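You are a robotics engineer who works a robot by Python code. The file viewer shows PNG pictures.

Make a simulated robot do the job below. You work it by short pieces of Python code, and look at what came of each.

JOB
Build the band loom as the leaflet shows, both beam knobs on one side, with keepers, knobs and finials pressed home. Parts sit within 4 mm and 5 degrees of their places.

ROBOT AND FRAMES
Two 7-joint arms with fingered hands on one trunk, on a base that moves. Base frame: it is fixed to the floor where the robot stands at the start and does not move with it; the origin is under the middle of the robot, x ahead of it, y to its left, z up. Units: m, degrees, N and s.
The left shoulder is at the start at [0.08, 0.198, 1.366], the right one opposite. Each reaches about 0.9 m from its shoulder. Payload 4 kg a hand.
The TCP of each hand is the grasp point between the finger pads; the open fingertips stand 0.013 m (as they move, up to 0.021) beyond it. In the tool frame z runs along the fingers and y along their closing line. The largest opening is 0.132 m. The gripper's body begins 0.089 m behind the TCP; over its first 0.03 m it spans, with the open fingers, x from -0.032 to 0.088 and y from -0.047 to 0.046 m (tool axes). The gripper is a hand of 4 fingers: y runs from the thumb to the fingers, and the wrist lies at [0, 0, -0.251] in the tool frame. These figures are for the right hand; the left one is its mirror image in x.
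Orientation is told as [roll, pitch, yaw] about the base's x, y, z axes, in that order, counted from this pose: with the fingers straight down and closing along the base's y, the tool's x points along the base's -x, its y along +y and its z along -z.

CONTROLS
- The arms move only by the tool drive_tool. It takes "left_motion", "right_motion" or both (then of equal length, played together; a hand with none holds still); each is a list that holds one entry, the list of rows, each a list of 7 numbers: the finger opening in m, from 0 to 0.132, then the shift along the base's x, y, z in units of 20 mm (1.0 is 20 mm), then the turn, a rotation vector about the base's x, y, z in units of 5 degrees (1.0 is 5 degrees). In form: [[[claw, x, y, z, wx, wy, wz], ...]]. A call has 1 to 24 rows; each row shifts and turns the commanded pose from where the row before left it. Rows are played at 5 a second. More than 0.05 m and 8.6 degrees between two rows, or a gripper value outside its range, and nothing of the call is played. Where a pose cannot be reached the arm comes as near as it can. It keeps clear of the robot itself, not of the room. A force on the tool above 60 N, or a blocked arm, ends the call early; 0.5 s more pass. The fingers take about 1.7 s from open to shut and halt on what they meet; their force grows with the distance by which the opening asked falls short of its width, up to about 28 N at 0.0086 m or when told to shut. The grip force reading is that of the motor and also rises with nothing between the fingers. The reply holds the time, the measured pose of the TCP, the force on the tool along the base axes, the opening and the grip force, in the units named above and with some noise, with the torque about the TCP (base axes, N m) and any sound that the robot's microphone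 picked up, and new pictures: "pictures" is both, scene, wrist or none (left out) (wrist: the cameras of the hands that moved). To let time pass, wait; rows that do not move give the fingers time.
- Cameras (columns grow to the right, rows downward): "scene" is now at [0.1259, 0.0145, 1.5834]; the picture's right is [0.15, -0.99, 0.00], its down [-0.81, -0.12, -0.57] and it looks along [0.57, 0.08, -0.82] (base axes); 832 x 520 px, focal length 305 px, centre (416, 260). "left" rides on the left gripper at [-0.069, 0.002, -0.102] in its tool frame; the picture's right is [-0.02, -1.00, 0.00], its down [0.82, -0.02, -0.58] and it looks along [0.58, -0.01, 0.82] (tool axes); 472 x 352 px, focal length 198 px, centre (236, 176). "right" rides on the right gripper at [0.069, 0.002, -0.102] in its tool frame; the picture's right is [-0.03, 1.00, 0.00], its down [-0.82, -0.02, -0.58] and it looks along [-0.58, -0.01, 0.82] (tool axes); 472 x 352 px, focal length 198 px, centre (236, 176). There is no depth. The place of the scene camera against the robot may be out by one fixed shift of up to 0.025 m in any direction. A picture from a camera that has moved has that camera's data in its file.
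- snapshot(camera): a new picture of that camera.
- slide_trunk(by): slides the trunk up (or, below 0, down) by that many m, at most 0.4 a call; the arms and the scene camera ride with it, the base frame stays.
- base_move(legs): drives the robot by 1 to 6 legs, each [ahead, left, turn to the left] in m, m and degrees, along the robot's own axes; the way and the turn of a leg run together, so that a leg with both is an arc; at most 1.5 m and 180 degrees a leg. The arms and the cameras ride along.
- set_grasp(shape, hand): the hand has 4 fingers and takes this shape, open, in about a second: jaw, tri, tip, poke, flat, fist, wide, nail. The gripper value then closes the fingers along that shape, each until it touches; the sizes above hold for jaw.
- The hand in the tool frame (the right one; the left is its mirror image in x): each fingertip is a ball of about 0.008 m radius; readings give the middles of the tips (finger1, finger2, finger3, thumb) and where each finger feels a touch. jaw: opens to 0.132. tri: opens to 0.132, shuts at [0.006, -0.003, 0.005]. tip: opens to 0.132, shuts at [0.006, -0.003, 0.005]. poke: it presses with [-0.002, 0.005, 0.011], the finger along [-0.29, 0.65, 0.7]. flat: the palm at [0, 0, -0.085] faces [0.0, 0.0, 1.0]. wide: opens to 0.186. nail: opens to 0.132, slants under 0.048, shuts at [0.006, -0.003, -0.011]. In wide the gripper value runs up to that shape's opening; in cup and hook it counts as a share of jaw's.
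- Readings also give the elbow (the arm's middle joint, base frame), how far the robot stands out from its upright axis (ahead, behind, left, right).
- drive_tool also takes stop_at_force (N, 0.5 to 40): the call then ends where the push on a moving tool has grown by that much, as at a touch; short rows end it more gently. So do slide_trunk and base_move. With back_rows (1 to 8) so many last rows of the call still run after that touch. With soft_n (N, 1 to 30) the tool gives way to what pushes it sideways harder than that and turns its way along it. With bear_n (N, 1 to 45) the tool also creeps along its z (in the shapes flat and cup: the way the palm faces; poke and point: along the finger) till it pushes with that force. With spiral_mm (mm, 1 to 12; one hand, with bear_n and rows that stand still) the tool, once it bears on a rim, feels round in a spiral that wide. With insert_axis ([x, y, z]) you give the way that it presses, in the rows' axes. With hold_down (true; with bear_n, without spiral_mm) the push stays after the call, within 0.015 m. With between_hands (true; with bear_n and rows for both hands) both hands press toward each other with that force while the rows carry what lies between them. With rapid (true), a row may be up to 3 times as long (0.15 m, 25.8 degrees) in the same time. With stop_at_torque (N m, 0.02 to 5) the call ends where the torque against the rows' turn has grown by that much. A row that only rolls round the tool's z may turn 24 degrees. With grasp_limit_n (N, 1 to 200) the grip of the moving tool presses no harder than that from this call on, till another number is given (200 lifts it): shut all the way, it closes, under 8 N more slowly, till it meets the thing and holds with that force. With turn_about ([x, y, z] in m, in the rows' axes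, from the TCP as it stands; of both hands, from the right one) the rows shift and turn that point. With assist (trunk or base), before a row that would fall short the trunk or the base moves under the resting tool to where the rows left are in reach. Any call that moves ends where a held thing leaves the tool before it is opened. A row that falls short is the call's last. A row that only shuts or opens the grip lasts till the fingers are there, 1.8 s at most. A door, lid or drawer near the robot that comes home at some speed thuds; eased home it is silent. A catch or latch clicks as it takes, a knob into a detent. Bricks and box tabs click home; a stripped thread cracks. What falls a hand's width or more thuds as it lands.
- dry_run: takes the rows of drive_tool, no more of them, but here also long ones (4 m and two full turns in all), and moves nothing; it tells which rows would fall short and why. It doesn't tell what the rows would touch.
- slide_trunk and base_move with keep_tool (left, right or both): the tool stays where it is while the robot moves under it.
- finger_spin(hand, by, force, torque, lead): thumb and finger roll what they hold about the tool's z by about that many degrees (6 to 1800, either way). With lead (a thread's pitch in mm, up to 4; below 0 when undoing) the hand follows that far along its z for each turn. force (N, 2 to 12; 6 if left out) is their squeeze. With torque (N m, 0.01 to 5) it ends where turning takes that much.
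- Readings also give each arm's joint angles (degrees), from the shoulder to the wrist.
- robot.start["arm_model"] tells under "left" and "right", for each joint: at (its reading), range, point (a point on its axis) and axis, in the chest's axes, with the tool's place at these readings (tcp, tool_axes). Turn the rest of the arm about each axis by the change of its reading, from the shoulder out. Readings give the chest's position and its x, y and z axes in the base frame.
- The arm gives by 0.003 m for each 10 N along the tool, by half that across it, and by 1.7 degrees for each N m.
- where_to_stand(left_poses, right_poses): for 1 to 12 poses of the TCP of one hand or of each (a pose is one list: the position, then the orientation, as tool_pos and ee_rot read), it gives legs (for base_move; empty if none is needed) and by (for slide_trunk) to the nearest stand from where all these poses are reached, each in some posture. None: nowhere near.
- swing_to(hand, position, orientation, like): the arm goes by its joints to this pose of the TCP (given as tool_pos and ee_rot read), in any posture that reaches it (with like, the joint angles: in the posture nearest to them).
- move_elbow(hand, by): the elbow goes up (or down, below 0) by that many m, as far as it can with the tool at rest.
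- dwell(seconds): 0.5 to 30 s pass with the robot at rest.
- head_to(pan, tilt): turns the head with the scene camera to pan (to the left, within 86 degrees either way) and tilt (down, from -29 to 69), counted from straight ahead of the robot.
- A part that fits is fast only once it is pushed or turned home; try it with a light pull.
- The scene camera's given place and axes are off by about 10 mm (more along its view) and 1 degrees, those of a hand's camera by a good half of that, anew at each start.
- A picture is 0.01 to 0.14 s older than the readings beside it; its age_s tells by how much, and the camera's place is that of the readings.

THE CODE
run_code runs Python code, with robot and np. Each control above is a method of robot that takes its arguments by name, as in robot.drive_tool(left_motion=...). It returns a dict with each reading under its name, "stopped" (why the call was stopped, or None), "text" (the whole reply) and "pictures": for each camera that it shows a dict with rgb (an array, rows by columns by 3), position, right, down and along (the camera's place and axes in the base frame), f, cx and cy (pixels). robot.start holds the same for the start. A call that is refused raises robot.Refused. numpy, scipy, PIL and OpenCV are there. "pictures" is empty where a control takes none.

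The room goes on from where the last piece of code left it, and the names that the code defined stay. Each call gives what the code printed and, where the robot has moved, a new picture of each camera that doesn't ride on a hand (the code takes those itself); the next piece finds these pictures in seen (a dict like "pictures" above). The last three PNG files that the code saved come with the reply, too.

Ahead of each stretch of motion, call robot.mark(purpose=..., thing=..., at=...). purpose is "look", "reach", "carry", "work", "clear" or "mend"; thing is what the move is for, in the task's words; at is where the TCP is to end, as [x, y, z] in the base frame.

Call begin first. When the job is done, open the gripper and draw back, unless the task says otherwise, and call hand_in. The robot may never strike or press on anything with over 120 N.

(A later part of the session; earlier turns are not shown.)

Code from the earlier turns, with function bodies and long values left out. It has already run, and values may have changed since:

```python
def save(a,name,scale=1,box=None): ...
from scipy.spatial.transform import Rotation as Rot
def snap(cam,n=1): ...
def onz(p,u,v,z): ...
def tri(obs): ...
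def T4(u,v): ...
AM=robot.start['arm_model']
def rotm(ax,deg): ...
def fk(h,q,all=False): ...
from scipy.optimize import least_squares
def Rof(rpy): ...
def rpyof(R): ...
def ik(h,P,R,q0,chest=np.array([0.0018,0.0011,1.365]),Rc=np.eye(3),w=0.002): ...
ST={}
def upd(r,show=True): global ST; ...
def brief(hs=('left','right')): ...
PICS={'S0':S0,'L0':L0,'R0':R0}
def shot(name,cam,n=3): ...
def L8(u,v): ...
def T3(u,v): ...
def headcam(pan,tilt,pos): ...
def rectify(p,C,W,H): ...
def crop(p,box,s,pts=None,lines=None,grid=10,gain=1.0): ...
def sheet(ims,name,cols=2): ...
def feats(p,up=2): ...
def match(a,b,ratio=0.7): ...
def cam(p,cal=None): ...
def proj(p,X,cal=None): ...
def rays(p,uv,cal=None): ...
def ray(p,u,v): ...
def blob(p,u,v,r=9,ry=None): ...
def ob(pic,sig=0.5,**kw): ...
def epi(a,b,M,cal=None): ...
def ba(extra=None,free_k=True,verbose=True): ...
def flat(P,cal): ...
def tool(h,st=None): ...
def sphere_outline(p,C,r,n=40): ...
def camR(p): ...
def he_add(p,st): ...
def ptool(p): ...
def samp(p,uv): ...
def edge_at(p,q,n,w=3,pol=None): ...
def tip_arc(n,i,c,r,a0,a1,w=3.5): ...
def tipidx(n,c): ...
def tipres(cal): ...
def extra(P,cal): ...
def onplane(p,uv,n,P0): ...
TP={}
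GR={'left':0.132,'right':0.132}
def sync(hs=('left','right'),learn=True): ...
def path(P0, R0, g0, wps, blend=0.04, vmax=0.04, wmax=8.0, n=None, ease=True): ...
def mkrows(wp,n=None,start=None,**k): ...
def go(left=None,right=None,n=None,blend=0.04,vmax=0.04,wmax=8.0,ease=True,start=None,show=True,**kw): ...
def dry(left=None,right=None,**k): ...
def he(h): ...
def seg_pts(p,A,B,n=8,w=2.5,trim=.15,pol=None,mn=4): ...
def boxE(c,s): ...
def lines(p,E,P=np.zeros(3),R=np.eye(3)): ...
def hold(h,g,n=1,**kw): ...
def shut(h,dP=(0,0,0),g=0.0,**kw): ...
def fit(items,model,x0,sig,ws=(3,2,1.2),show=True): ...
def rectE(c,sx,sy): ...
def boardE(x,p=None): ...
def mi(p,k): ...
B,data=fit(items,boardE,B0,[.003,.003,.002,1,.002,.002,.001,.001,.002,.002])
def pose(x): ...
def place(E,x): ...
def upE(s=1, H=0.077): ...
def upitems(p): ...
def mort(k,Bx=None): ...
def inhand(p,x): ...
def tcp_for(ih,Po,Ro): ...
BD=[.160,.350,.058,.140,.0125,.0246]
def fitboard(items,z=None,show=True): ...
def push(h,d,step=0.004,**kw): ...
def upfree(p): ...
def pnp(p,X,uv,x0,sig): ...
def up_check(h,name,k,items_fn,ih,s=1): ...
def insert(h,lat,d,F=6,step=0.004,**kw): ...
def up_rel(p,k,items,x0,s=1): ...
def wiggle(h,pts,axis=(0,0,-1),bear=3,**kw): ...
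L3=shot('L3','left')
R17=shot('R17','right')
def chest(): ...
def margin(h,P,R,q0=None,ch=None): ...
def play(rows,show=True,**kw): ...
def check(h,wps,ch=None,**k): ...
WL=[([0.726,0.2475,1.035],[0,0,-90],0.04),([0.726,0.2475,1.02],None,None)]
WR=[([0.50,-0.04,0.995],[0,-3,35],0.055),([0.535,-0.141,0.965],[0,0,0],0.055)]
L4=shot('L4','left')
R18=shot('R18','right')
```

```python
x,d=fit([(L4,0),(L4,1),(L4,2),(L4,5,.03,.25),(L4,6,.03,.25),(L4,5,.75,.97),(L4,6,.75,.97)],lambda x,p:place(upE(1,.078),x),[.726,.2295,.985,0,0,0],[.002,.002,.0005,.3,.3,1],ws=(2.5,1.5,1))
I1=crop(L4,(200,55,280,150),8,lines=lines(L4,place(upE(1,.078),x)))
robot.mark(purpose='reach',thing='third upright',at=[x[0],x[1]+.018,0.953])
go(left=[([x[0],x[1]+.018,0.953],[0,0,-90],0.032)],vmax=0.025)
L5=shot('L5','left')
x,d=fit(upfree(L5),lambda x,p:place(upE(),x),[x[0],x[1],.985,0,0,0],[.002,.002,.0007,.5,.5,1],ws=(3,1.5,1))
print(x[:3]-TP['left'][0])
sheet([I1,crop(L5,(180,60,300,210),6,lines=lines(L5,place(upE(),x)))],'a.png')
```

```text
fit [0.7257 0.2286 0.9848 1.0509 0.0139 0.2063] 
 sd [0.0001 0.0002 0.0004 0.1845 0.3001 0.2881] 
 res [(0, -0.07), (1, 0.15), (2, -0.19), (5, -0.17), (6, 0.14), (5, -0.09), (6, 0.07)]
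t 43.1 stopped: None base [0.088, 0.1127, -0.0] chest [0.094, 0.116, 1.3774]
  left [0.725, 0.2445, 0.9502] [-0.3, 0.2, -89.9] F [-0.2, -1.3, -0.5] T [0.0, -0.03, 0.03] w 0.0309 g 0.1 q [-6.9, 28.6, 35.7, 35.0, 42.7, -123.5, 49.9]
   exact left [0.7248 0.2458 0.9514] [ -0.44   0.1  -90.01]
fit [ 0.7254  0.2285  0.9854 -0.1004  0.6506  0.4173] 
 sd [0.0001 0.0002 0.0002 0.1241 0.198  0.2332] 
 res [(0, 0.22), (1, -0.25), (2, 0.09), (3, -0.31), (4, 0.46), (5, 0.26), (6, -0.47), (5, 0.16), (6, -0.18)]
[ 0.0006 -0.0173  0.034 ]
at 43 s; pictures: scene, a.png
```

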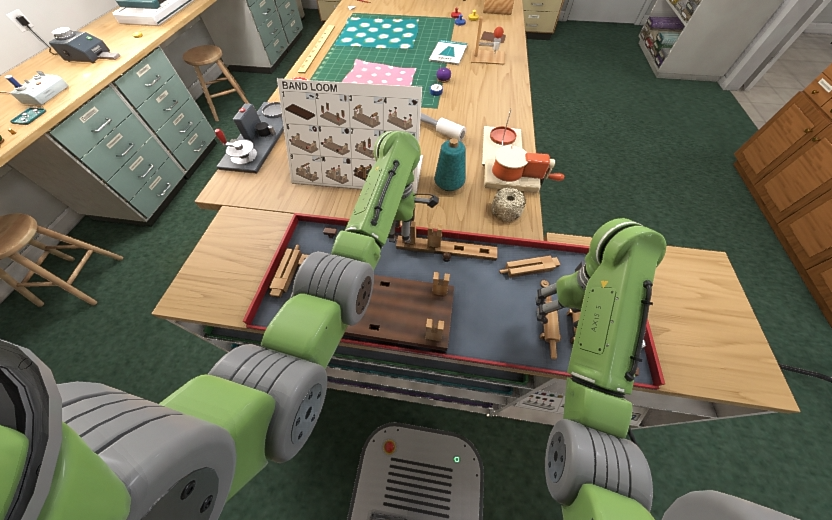

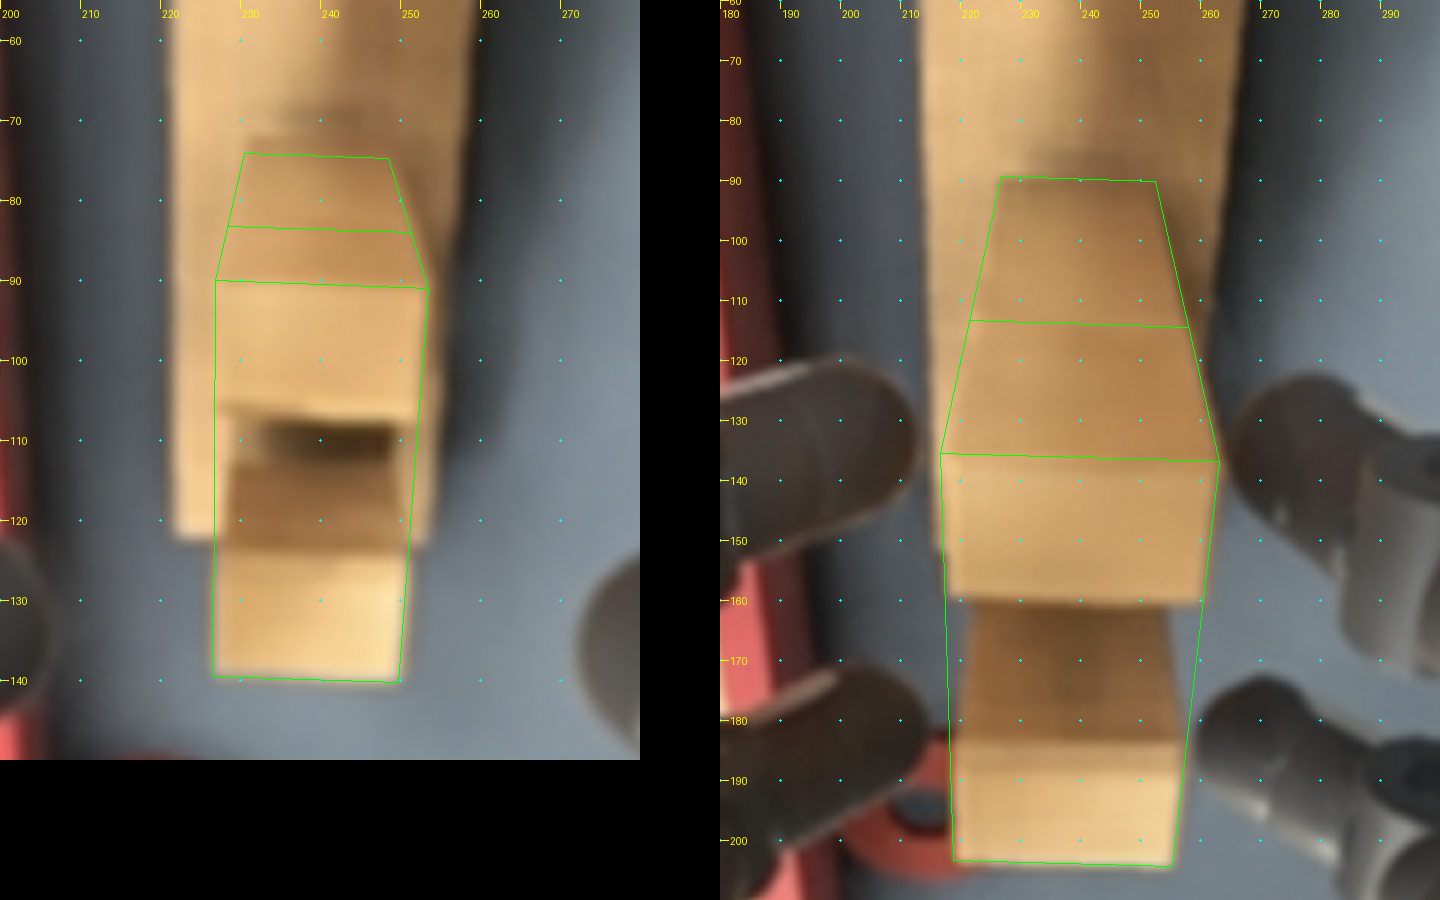

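```python
IH=inhand(L5,np.r_[x[:3]-[.0006,0.0004,0],0,0,0])
shut('left',(0.0006,0.0004,0));print(ST['left_fingertips'])
B[:4]=[.5211,.2680,.9135,-.5];Rb=rotm([0,0,1],B[3])
Pt,Rt=tcp_for(IH,mort('FL')+[0,0,.079],Rb)
robot.mark(purpose='carry',thing='third upright',at=list(Pt))
P=TP['left'][0]
go(left=[(P+[0,0,0.05],None,None),(Pt+[0,0,.045],Rt,None),(Pt+[0,0,.0235],None,None)],blend=0.02,vmax=0.035)
L6=shot('L6','left');save(L6['rgb'],'b.png',3)
```

```text
t 44.4 stopped: None base [0.088, 0.1127, -0.0] chest [0.0939, 0.116, 1.3774]
  left [0.7252, 0.2454, 0.9504] [-0.3, 0.2, -89.9] F [0.4, 0.0, 0.1] T [0.04, 0.0, -0.03] w 0.0097 g 0.1 q [-6.8, 28.9, 35.4, 34.8, 42.6, -123.3, 49.8]
   exact left [0.7255 0.2459 0.9522] [ -0.24   0.12 -89.93]
   > left_touch: [[-0.0179, 0.0098, 0.0059], -, -, [-0.0185, -0.009, 0.0059]]
[[-0.0176, 0.0164, 0.0057], [0.0177, 0.0096, 0.0062], [0.0176, -0.0098, 0.0049], [-0.0179, -0.0162, 0.0058]]
t 46.9 stopped: None base [0.088, 0.1127, -0.0] chest [0.0945, 0.1169, 1.3765]
  left [0.5813, 0.4276, 0.9791] [-0.3, 0.1, -90.5] F [0.6, 0.1, -0.4] T [0.02, -0.03, -0.01] w 0.0089 g 28.0 q [15.9, -12.2, 70.3, 53.3, 57.9, -145.3, 41.7]
   exact left [0.5815 0.4278 0.9816] [ -0.3    0.04 -90.52]
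   > left_touch: [[-0.0175, 0.0102, 0.0053], -, -, [-0.0176, -0.0081, 0.0036]]
at 47 s; pictures: scene, b.png
```

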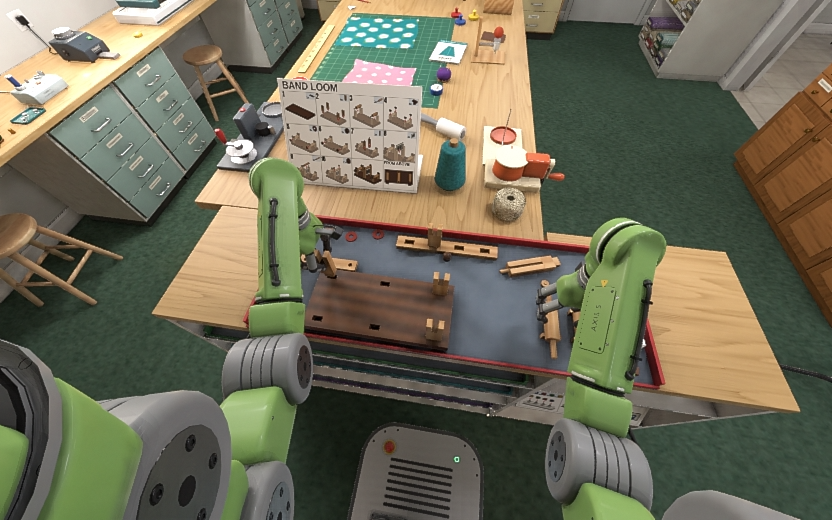

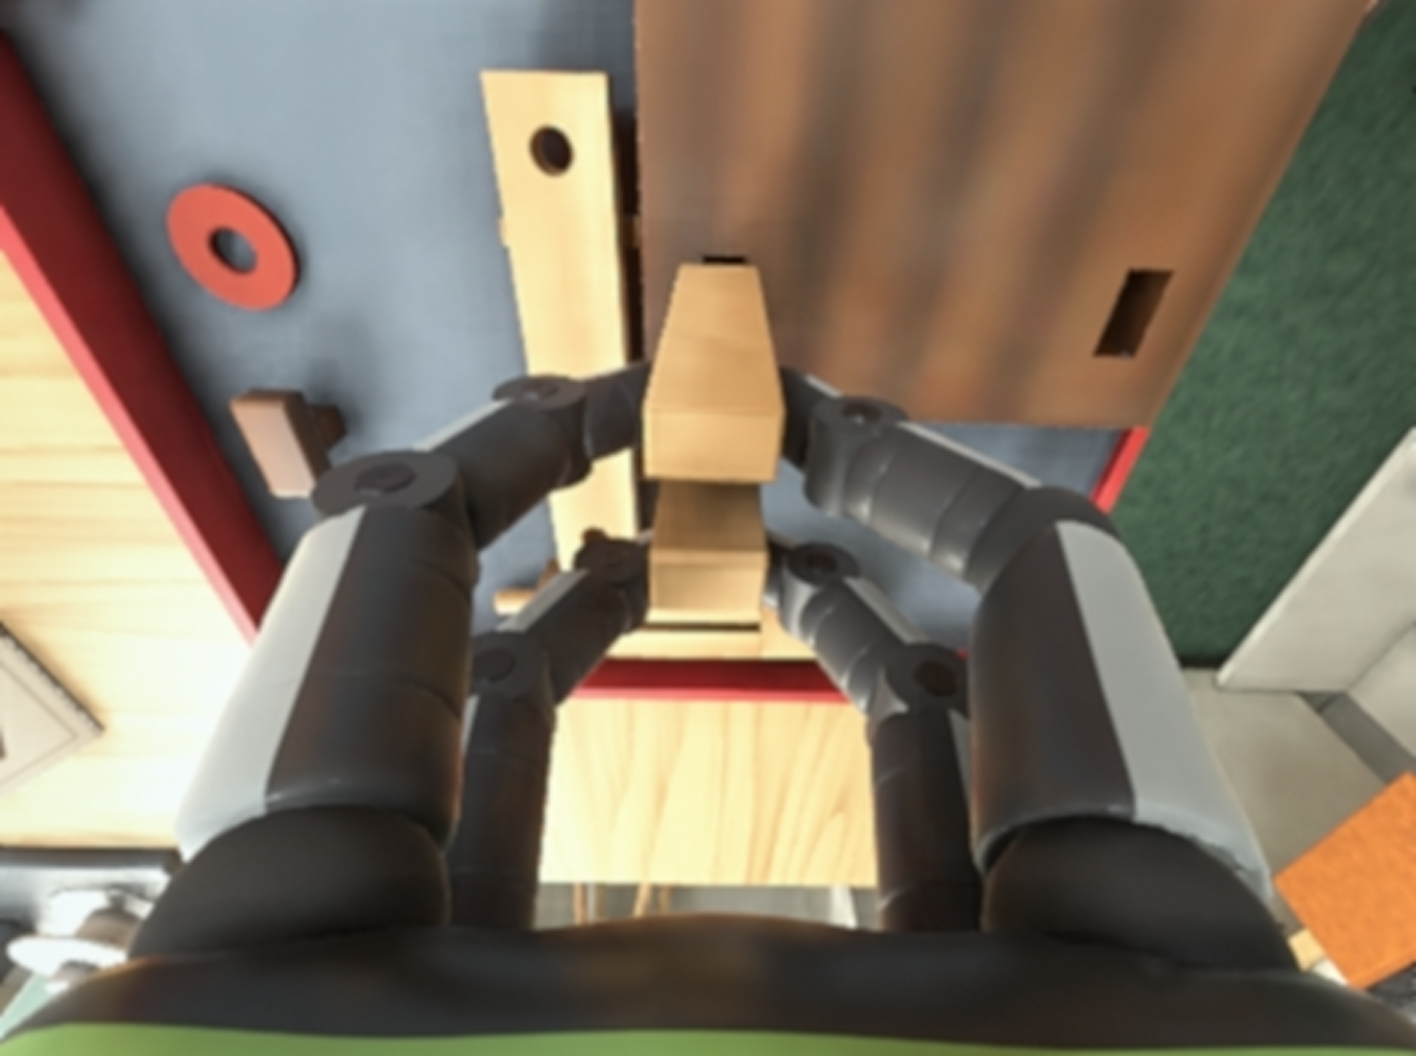

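```python
def upE(s=1,H=.079):
    a,b=.009,.018*s
    return [([-a,-b,0],[a,-b,0]),([-a,b,0],[a,b,0]),([-a,-b,-H],[a,-b,-H]),
        ([-a,-b,0],[-a,-b,-H]),([a,-b,0],[a,-b,-H]),([-a,-b,0],[-a,b,0]),([a,-b,0],[a,b,0]),([-a,-b,-.026],[a,-b,-.026])]
def upitems(p): return [(p,0),(p,1),(p,2),(p,3,.03,.9),(p,4,.03,.9),(p,5,.03,.25),(p,6,.03,.25),(p,5,.75,.97),(p,6,.75,.97)]
FLit=lambda p:mi(p,'NL')+[(p,1,.7,.9),(p,2,.6,.97),(p,3,.02,.3)]
x,Bx,dv,IH=up_check('left','L6','FL',lambda p:FLit(p)+[mi(p,'FL')[0]],IH)
p=PICS['L6'];crop(p,(200,70,290,220),8,lines=lines(p,boardE(Bx))+lines(p,place(upE(),x))).save('b.png')
```

```text
fit [ 0.5814  0.4103  1.0156 -0.5388  0.9158  4.462 ] 
 sd [0.0001 0.0001 0.0002 0.1181 0.1697 0.3283] 
 res [(0, -0.08), (1, 0.06), (2, -0.05), (3, 0.14), (4, -0.2), (5, -0.03), (6, 0.5), (5, 0.3), (6, -0.42)]
fit [0.5231 0.2678 0.914  0.7771] 
 sd [0.0003 0.0001 0.0003 0.1019] 
 res [(12, -0.24), (13, -0.15), (14, -0.61), (15, -0.34), (1, -0.38), (2, -0.46), (3, -0.94), (24, -0.14)]
tenon tip [0.5799 0.4094 0.9186] mortise [0.5792 0.4086 0.914 ] diff [-0.0007 -0.0008 -0.0046]
at 47 s; pictures: a.png, b.png
```

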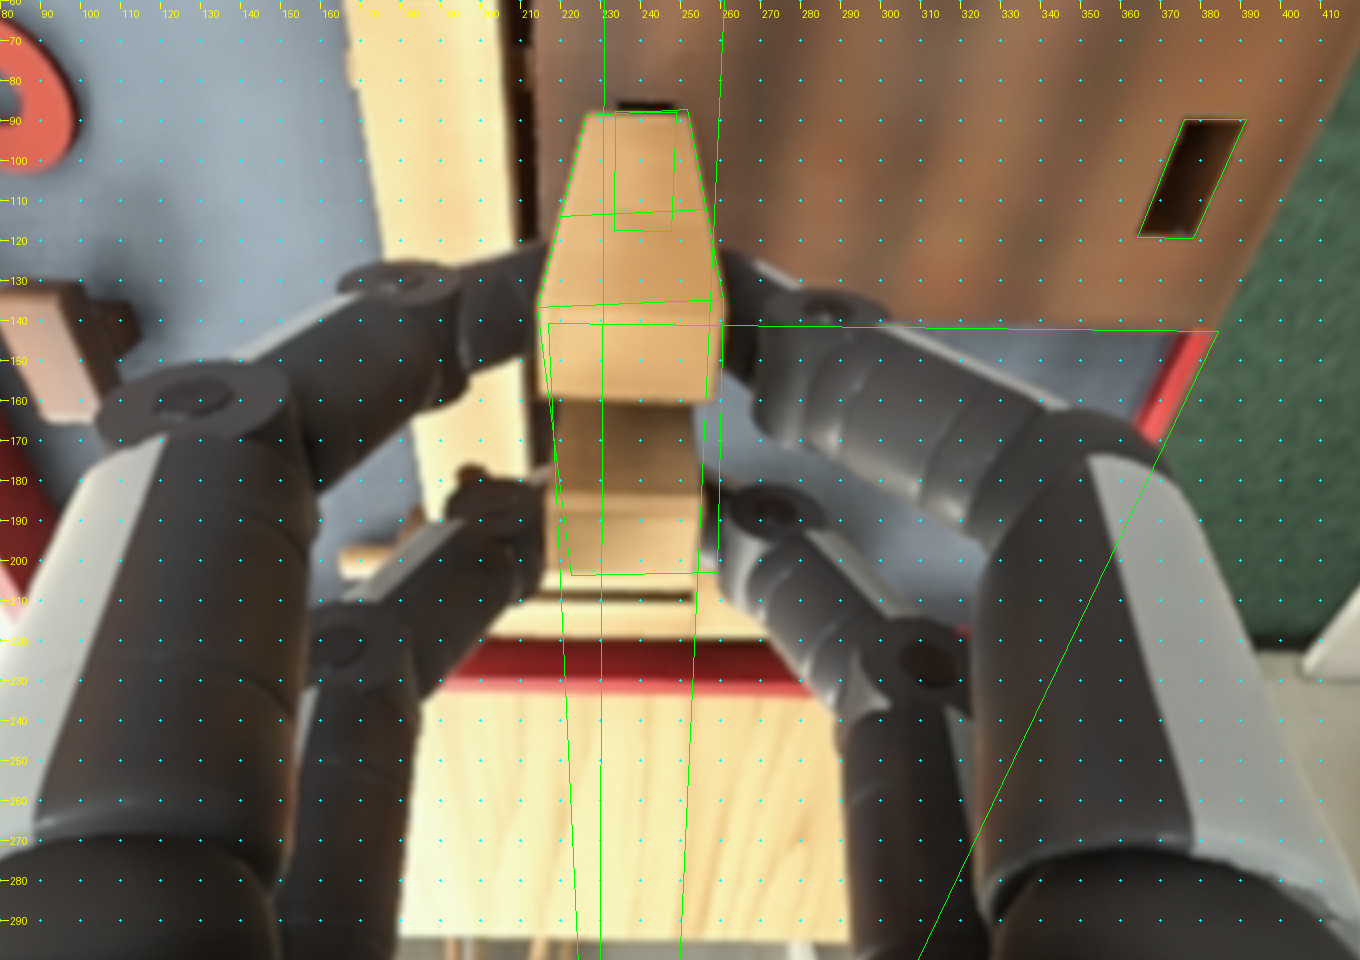

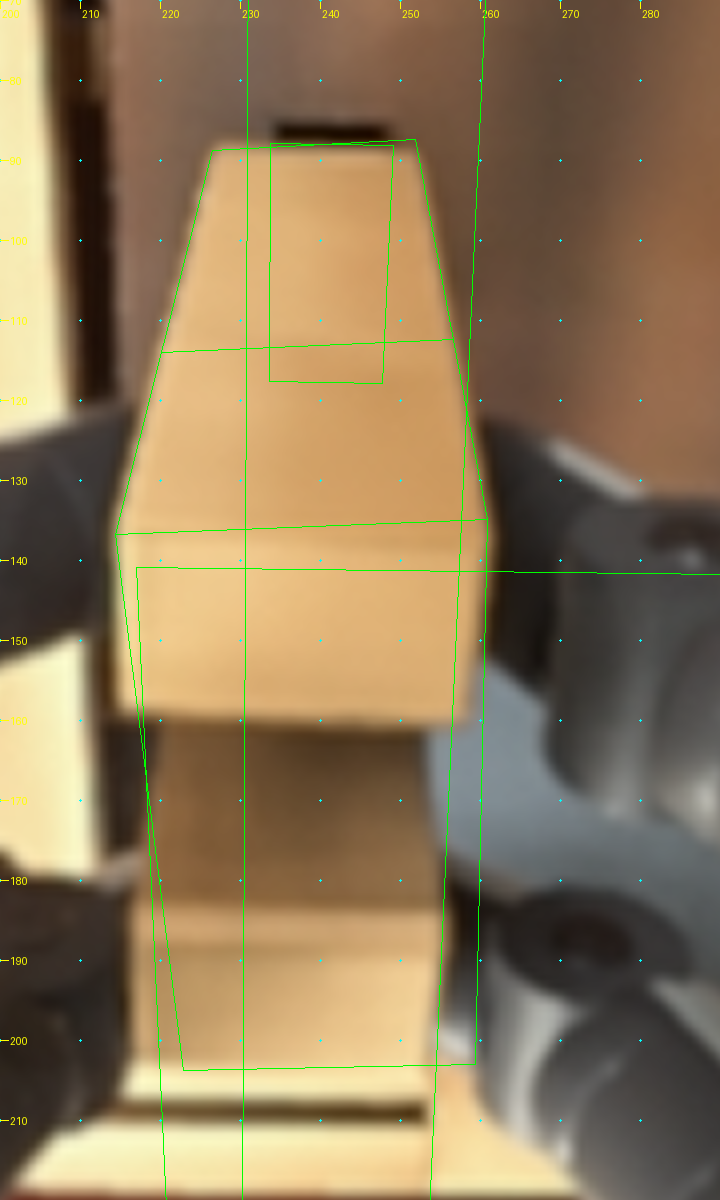

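```python
def lines(p,E,P=np.zeros(3),R=np.eye(3)):
    o,Rc=cam(p)[:2];out=[]
    for e in E:
        X=np.array(e)@R.T+P
        if len(X)==2: X=X[0]+np.linspace(0,1,12)[:,None]*(X[1]-X[0])
        Y=(X-o)@Rc;X=X[(Y[:,2]>.02)&(np.linalg.norm(Y[:,:2],axis=1)<2*Y[:,2])]
        if len(X)>1: out.append(proj(p,X))
    return out
p=PICS['L6'];a,b=.009,.018
x=pnp(p,[[a,-b,0],[-a,-b,0],[a,b,0],[-a,b,0],[a,-b,-.079],[-a,-b,-.079]],[(214,135.5),(261.3,136.7),(215.7,203.5),(253,204.5),(226.3,88),(252,88.5)],x,[.005,.005,.001,10,10,10]);print(x)
x,d=fit([(p,0),(p,2),(p,3,.03,.9),(p,4,.03,.9),(p,5,.03,.25),(p,6,.03,.25),(p,5,.7,.9),(p,6,.7,.85)],lambda x,p:place(upE(),x),x,[.001,.0005,.0005,.5,1,1],ws=(1.2,1))
def pnp_board(p,obs):
    def f(y):
        E=boardE(list(y)+BD);X=[E[i][0] for i,uv in obs]
        return np.r_[(proj(p,X)-[uv for i,uv in obs]).ravel()/.5,(y[2]-B[2])/.0007,(y[3]-B[3])/.3]
    s=least_squares(f,B[:4],x_scale=[.001,.001,.001,.3]);print('board pnp',s.x,(s.fun*.5).round(1));return s.x
y=pnp_board(p,[(24,(248.7,85.6)),(25,(234,85.3)),(12,(391.6,90)),(13,(376,89.7)),(14,(363.8,119)),(15,(378.3,119.2)),(3,(385,142.6))])
def fitboard(items,x0=None,show=True,ws=(3,1.5,1)):
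    x,d=fit(items,lambda x,p:boardE(list(x)+BD),list(B[:4] if x0 is None else x0[:4]),[.003,.003,.0005,.15],ws=ws,show=show);return np.r_[x,BD]
Bx=fitboard(mi(p,'NL')+[mi(p,'FL')[0],(p,1,.72,.9),(p,2,.65,.97),(p,3,.02,.2)],y,ws=(1.5,1))
Po,Ro=pose(x);tip=Po+Ro@[0,0,-.097];dv=mort('FL',Bx)-tip;print(tip,dv)
crop(p,(200,20,420,220),6,lines=lines(p,boardE(Bx))+lines(p,place(upE(),x))).save('b.png')
```

```text
pnp res [ 0.  -0.4 -0.3  0.3  0.5 -0.2 -0.1  0.3  0.  -0.3 -0.2  0.3]
[ 0.583   0.4102  1.0162 -0.4589  0.839  -0.6361]
fit [ 0.5828  0.4098  1.0165 -0.2127  0.9924 -0.3519] 
 sd [0.     0.0001 0.0003 0.1144 0.1429 0.1932] 
 res [(0, 0.09), (2, -0.01), (3, -0.04), (4, 0.14), (5, -0.1), (6, 0.28), (5, 0.03), (6, -0.03)]
board pnp [ 0.5212  0.2667  0.914  -0.0692] [ 0.6  0.1 -0.1 -0.  -0.  -0.3  0.3 -0.4  0.3 -0.1 -0.2  0.1 -1.1  0.4  0.4  0.7]
fit [ 0.5215  0.2665  0.915  -0.1151] 
 sd [0.0002 0.0001 0.0002 0.0875] 
 res [(12, -0.41), (13, -0.12), (14, -0.65), (15, -0.5), (24, -0.04), (1, -0.19), (2, -0.25), (3, -0.53)]
[0.5811 0.4095 0.9195] [-0.0013 -0.0031 -0.0046]
at 47 s; pictures: b.png
```

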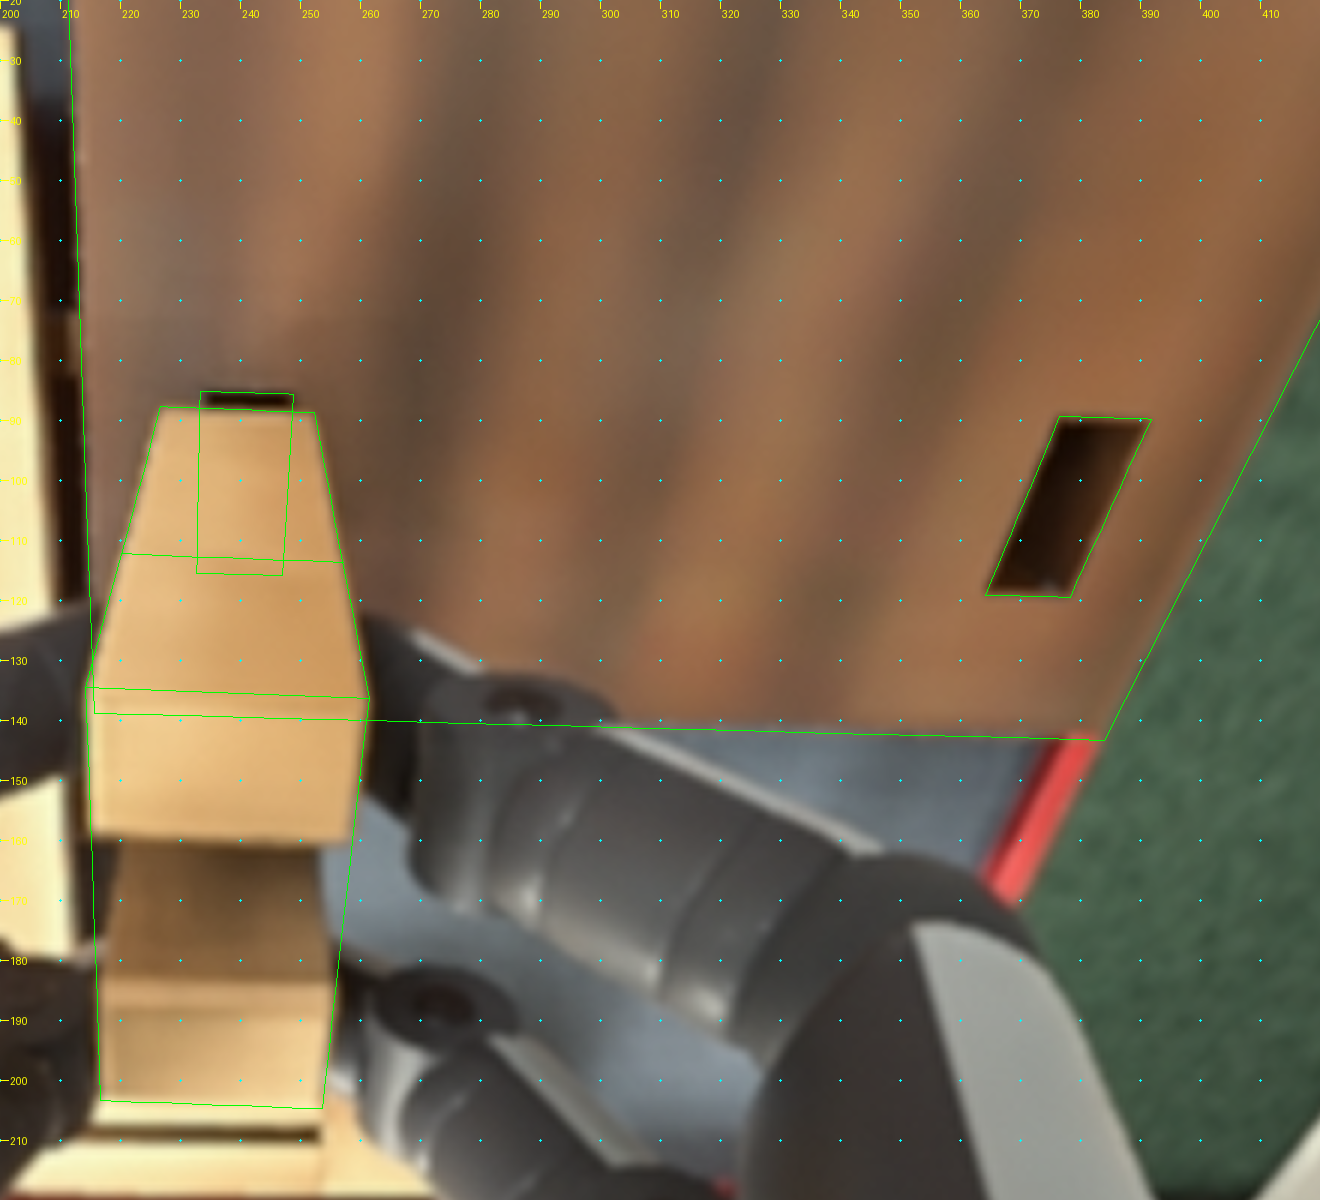

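```python
def align(h,p,x,tipl,target,Rgoal,**k):
    # put the point tipl of the held part (pose x in picture p) on target, the part turned to Rgoal
    ih=inhand(p,x);Pt,Rt=tcp_for(ih,np.array(target)-Rgoal@np.array(tipl,float),Rgoal)
    go(**{h:[(Pt,Rt,None)]},n=k.pop('n',2),**k);return ih
def held_x(p,ih):
    P,R=ptool(p);return np.r_[P+R@ih[0],np.degrees(Rot.from_matrix(R@ih[1]).as_rotvec())]
IH=align('left',p,x,[0,0,-.097],mort('FL',Bx)+[0,0,.0025],rotm([0,0,1],Bx[3]))
def up_check(h,name,k,items_fn,ih,B0=None,ws=(3,1.5,1)):
    p=shot(name,h)
    x,d=fit([(p,0),(p,2),(p,3,.03,.9),(p,4,.03,.9),(p,5,.03,.25),(p,6,.03,.25),(p,5,.7,.9),(p,6,.7,.85)],lambda x,p:place(upE(),x),held_x(p,ih),[.001,.0005,.0005,1,1,1],ws=(1.8,1.2,1))
    Bx=fitboard(items_fn(p),B0,ws=ws);Po,Ro=pose(x);tip=Po+Ro@[0,0,-.097]
    print('tenon tip',tip,'mortise',mort(k,Bx),'diff',mort(k,Bx)-tip)
    crop(p,(60,20,420,240),4,lines=lines(p,boardE(Bx))+lines(p,place(upE(),x))).save('a.png')
    return x,Bx,mort(k,Bx)-tip,inhand(p,x)
FLit=lambda p:mi(p,'NL')+[(p,1,.72,.9),(p,2,.65,.97),(p,3,.02,.2)]
x,Bx,dv,IH=up_check('left','L7','FL',FLit,IH,Bx)
```

```text
t 47.6 stopped: None base [0.088, 0.1127, -0.0] chest [0.0944, 0.1162, 1.3779]
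  left [0.5782, 0.4237, 0.9769] [0.8, 0.3, -90.6] F [-0.2, -0.4, 0.4] T [0.04, 0.02, 0.0] w 0.0089 g 28.2 q [15.5, -14.2, 70.2, 55.9, 56.9, -144.0, 41.1]
   exact left [0.5785 0.4227 0.9789] [  0.89   0.22 -90.57]
   > left_touch: [[-0.0179, 0.0101, 0.0052], -, -, [-0.0181, -0.0085, 0.0039]]
fit [ 0.579   0.4047  1.014   0.054  -0.1814 -0.4549] 
 sd [0.     0.0001 0.0003 0.1124 0.1427 0.196 ] 
 res [(0, 0.17), (2, -0.02), (3, 0.0), (4, 0.02), (5, -0.12), (6, 0.14), (5, 0.1), (6, -0.08)]
fit [ 0.521   0.2653  0.9143 -0.4699] 
 sd [0.0006 0.0004 0.0003 0.2981] 
 res [(12, -0.69), (13, 0.01), (14, -0.08), (15, -0.52), (1, 0.02), (2, -0.45), (3, -0.44)]
tenon tip [0.5794 0.4047 0.917 ] mortise [0.5802 0.4049 0.9143] diff [ 0.0008  0.0001 -0.0027]
at 48 s; pictures: scene, a.png
```

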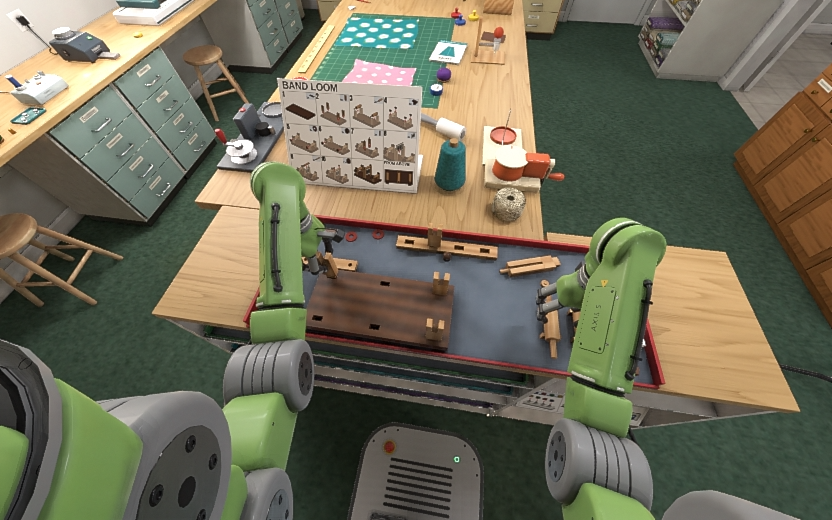

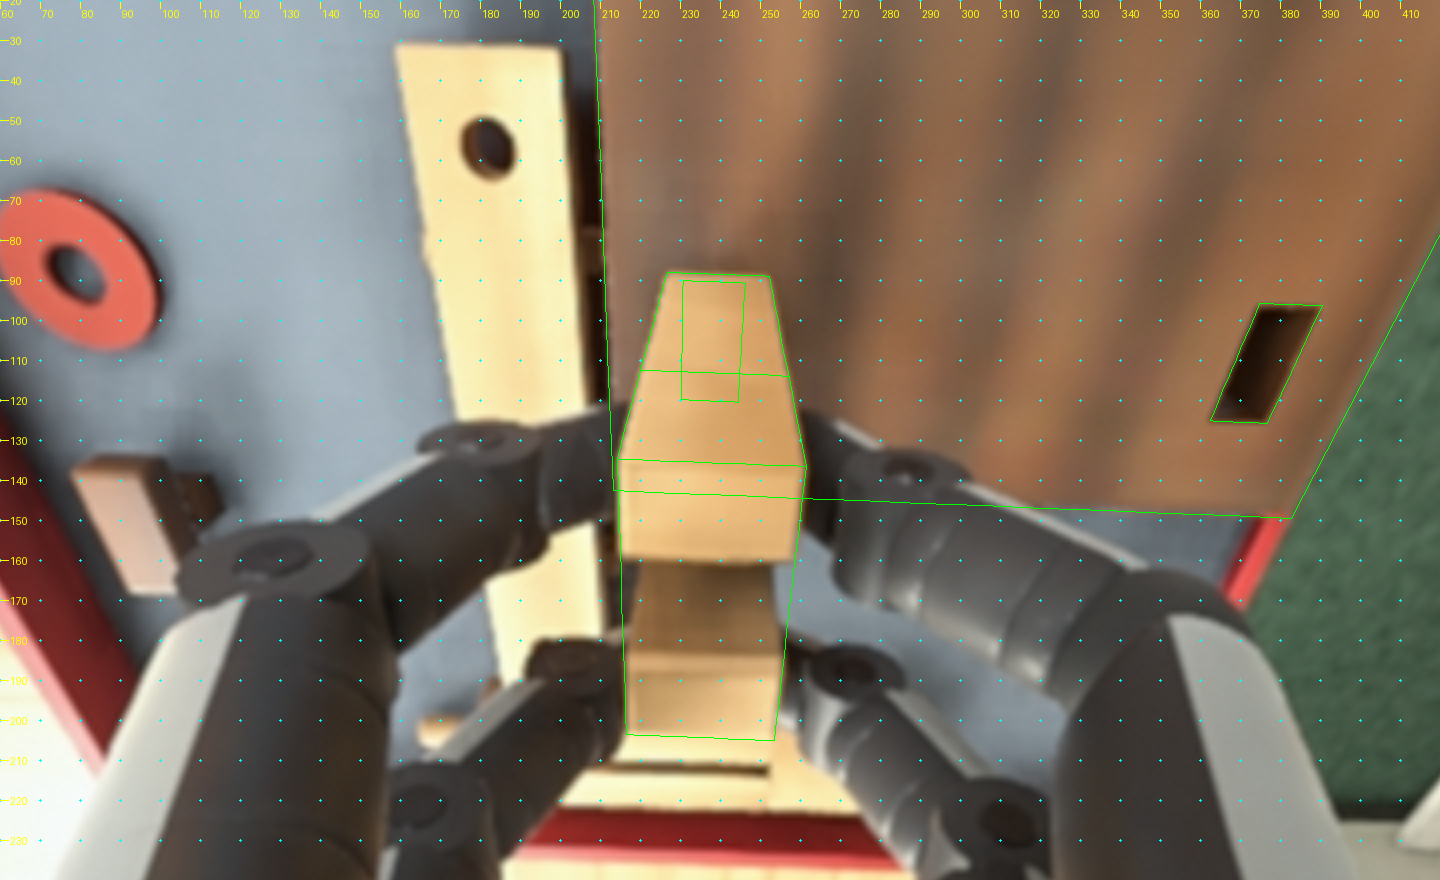

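```python
r=insert('left',[.0005,0,0],[0,0,-.026],F=5)
x,Bx,dv,IH=up_check('left','L8','FL',FLit,IH,Bx)
```

```text
t 50.0 stopped: stopped in row 8 (left hand): the force on the tool changed by as much as was asked; the commanded pose now lies on the row's line, as far along as the tool got base [0.088, 0.1127, -0.0] chest [0.0944, 0.1163, 1.3778]
  left [0.5798, 0.4235, 0.9558] [0.8, 0.2, -90.6] F [-0.6, 0.3, -0.1] T [-0.02, 0.04, 0.03] w 0.009 g 28.3 q [15.4, -13.3, 66.0, 57.0, 53.7, -139.6, 37.9]
   exact left [0.5795 0.4233 0.9579] [  0.69   0.19 -90.57]
   > left_touch: [[-0.0181, 0.0096, 0.0043], -, -, [-0.0182, -0.0082, 0.0036]]
   went [ 0.001   0.0006 -0.021 ]
fit [ 0.5806  0.4053  0.9935  0.4263  0.6618 -0.404 ] 
 sd [0.0001 0.0001 0.0003 0.1093 0.1431 0.2134] 
 res [(0, 0.01), (2, -0.01), (3, 0.35), (4, -0.24), (5, 0.06), (6, -0.11), (5, 0.29), (6, -0.06)]
fit [ 0.5207  0.2662  0.9146 -0.5265] 
 sd [0.0003 0.0002 0.0002 0.1485] 
 res [(12, -0.44), (13, -0.01), (14, -0.24), (15, -0.38), (1, -0.05), (2, -0.04), (3, -0.34)]
tenon tip [0.5795 0.406  0.8965] mortise [0.5799 0.4056 0.9146] diff [ 0.0004 -0.0004  0.0181]
at 50 s; pictures: scene, a.png
```

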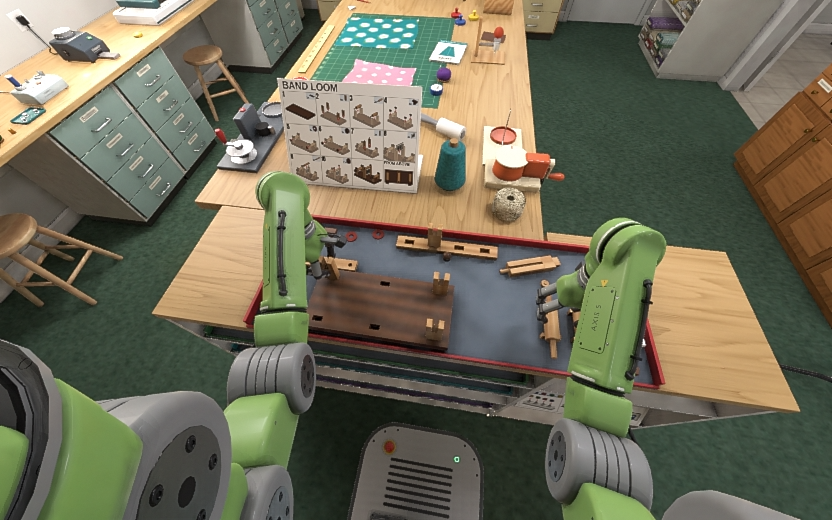

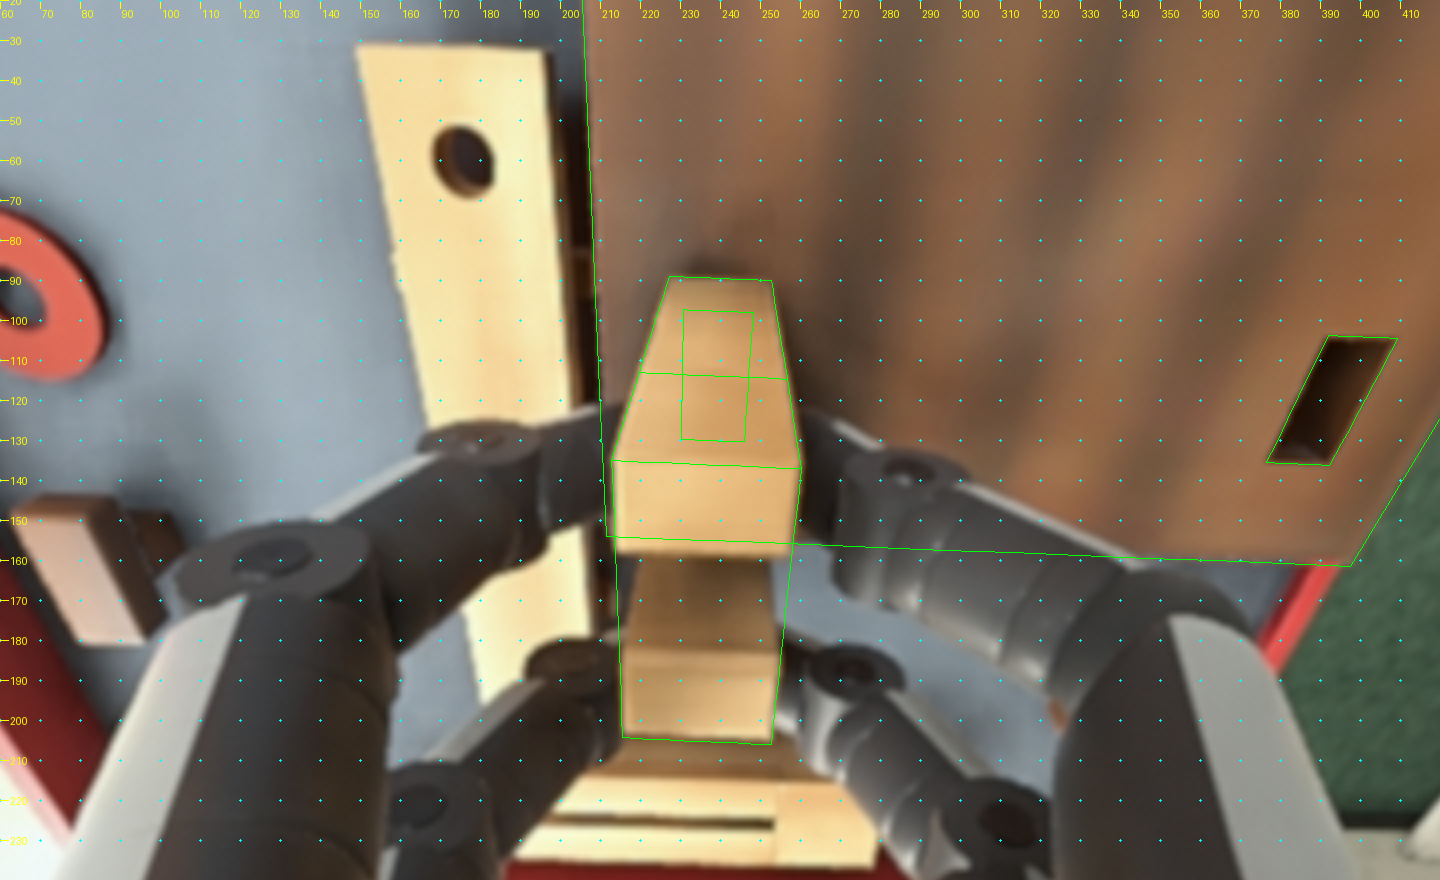

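```python
robot.mark(purpose='clear',thing='third upright',at=[0.58,0.423,1.02])
hold('left',0.034,show=False)
robot.mark(purpose='reach',thing='fourth upright',at=[0.7257,0.1765,0.953])
P=TP['left'][0]
W=[([P[0],P[1],1.025],None,0.036),([0.7257,0.1765,1.025],[0,0,-90],0.036),([0.7257,0.1765,0.953],None,0.032)]
check('left',W)
go(left=W,blend=0.022,vmax=0.038)
L9=shot('L9','left')
x,d=fit(upfree(L9),lambda x,p:place(upE(),x),[.7257,.1585,.9855,0,0,0],[.002,.002,.0007,.5,.5,1],ws=(4,2,1))
print(x[:3]-TP['left'][0])
crop(L9,(180,60,300,210),6,lines=lines(L9,place(upE(),x))).save('a.png')
```

```text
check left 12 rows, worst error 0.0 wrist margin 14 end q [ -14.   33.   35.   28.   40. -118.   54.]
t 54.6 stopped: None base [0.088, 0.1127, -0.0] chest [0.0943, 0.1139, 1.3755]
  left [0.7252, 0.1772, 0.9512] [0.0, 0.4, -89.9] F [0.1, 0.9, 0.5] T [0.0, 0.02, 0.0] w 0.0308 g 0.0 q [-13.8, 32.3, 37.5, 26.1, 39.5, -118.0, 53.8]
   exact left [0.725  0.1746 0.953 ] [ -0.01   0.24 -89.82]
fit [0.7248 0.1556 0.9905 1.0307 0.9276 0.1692] 
 sd [0.0001 0.0001 0.0002 0.1398 0.1521 0.2405] 
 res [(0, 0.17), (1, -0.19), (2, -0.0), (3, 0.01), (4, 0.3), (5, 0.05), (6, 0.1), (5, 0.54), (6, -0.32)]
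[-0.0001 -0.019   0.0375]
at 55 s; pictures: scene, a.png
```

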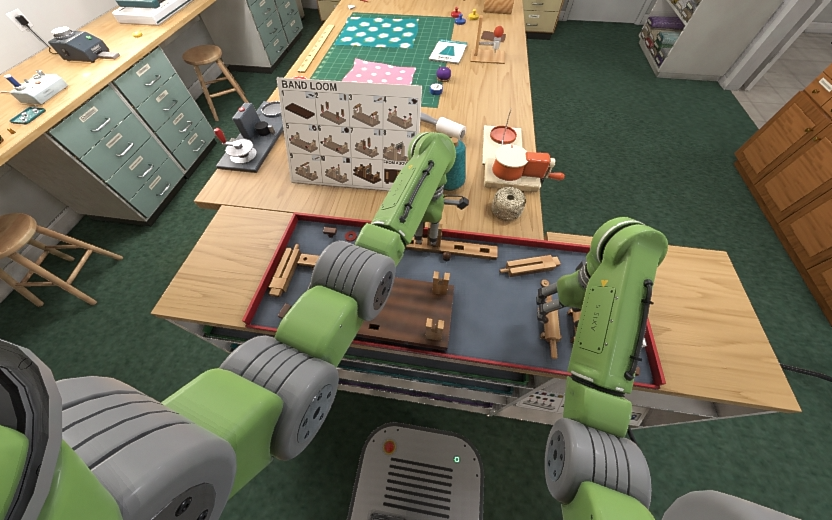

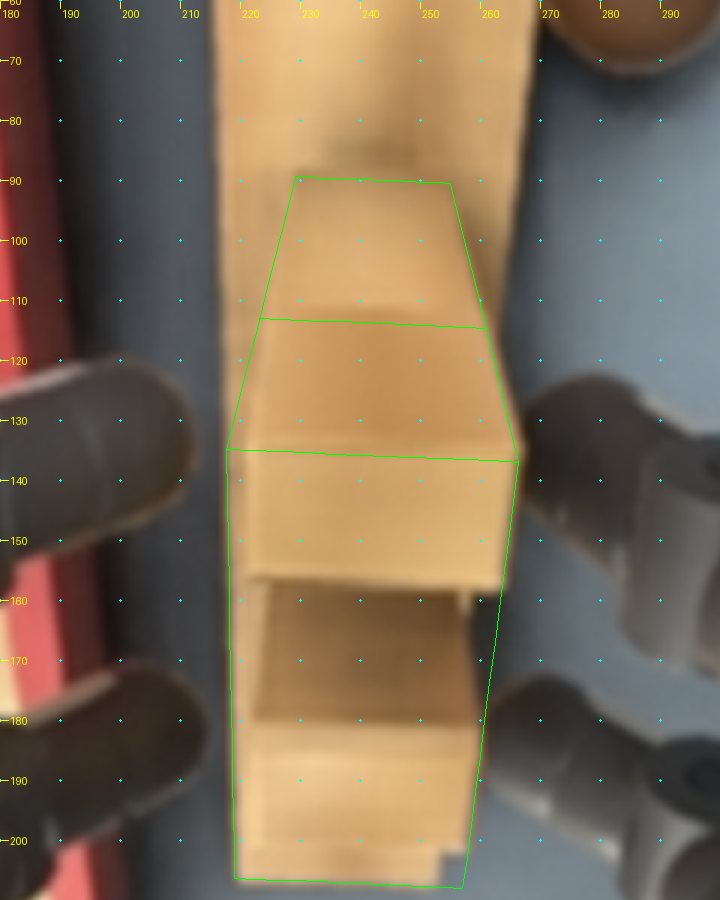

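```python
def shut(h,dP=(0,0,0),g=0.0,wait=1,**kw):
    return play({h:[[GR[h]-0.004]+list(np.array(dP)/.02)+[0,0,0]]+[[g,0,0,0,0,0,0]]*(1+wait)},**kw)
shut('left',(-0.001,-0.0003,0))
Pt,Rt=tcp_for(IH,mort('NL')+[0,-.001,.079],Rb)
robot.mark(purpose='carry',thing='fourth upright',at=list(Pt))
P=TP['left'][0]
W=[(P+[0,0,0.05],None,None),([0.52,0.31,1.0],Rt,None),(Pt+[0,-.004,.038],Rt,None),(Pt+[0,0,.024],None,None)]
check('left',W)
go(left=W,blend=0.03,vmax=0.035)
L10=shot('L10','left');P,R=ptool(L10)
crop(L10,(60,0,420,240),4,lines=lines(L10,boardE(B))+lines(L10,place(upE(),held_x(L10,IH)))).save('a.png')
crop(L10,(200,70,290,220),8).save('b.png')
```

```text
t 56.1 stopped: None base [0.088, 0.1127, -0.0] chest [0.0943, 0.114, 1.3755]
  left [0.726, 0.1747, 0.9511] [0.1, 0.4, -89.9] F [0.0, -0.3, 0.0] T [0.03, -0.01, 0.02] w 0.0087 g 15.1 q [-13.9, 32.2, 37.7, 26.2, 39.5, -118.0, 53.9]
   exact left [0.7245 0.174  0.9529] [ -0.02   0.17 -89.98]
   > left_mean force: [0.1, -0.19, 0.55]
   > left_touch: [[-0.0177, 0.0102, 0.0052], -, -, [-0.0182, -0.0087, 0.006]]
   > right_mean force: [-0.26, -0.12, -0.16]
check left 13 rows, worst error 0.0 wrist margin 15 end q [  22.  -44.   81.   76.   60. -147.   37.]
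t 59.2 stopped: stopped in row 12 (left hand): the arm was blocked (arm near the robot's body); the commanded pose is now the measured one base [0.088, 0.1127, -0.0] chest [0.0948, 0.1147, 1.3557]
  left [0.5125, 0.3248, 0.9989] [1.7, -0.3, -90.7] F [0.8, 0.5, -0.1] T [0.02, 0.02, 0.02] w 0.009 g 28.1 q [2.7, -37.6, 85.5, 70.3, 69.4, -158.1, 66.0]
   exact left [0.5136 0.3251 0.9995] [  1.68  -0.45 -90.72]
   > left_touch: [[-0.0182, 0.0102, 0.0045], -, -, [-0.0176, -0.0082, 0.0046]]
   > stops so far: 1
at 59 s; pictures: scene, a.png, b.png
```

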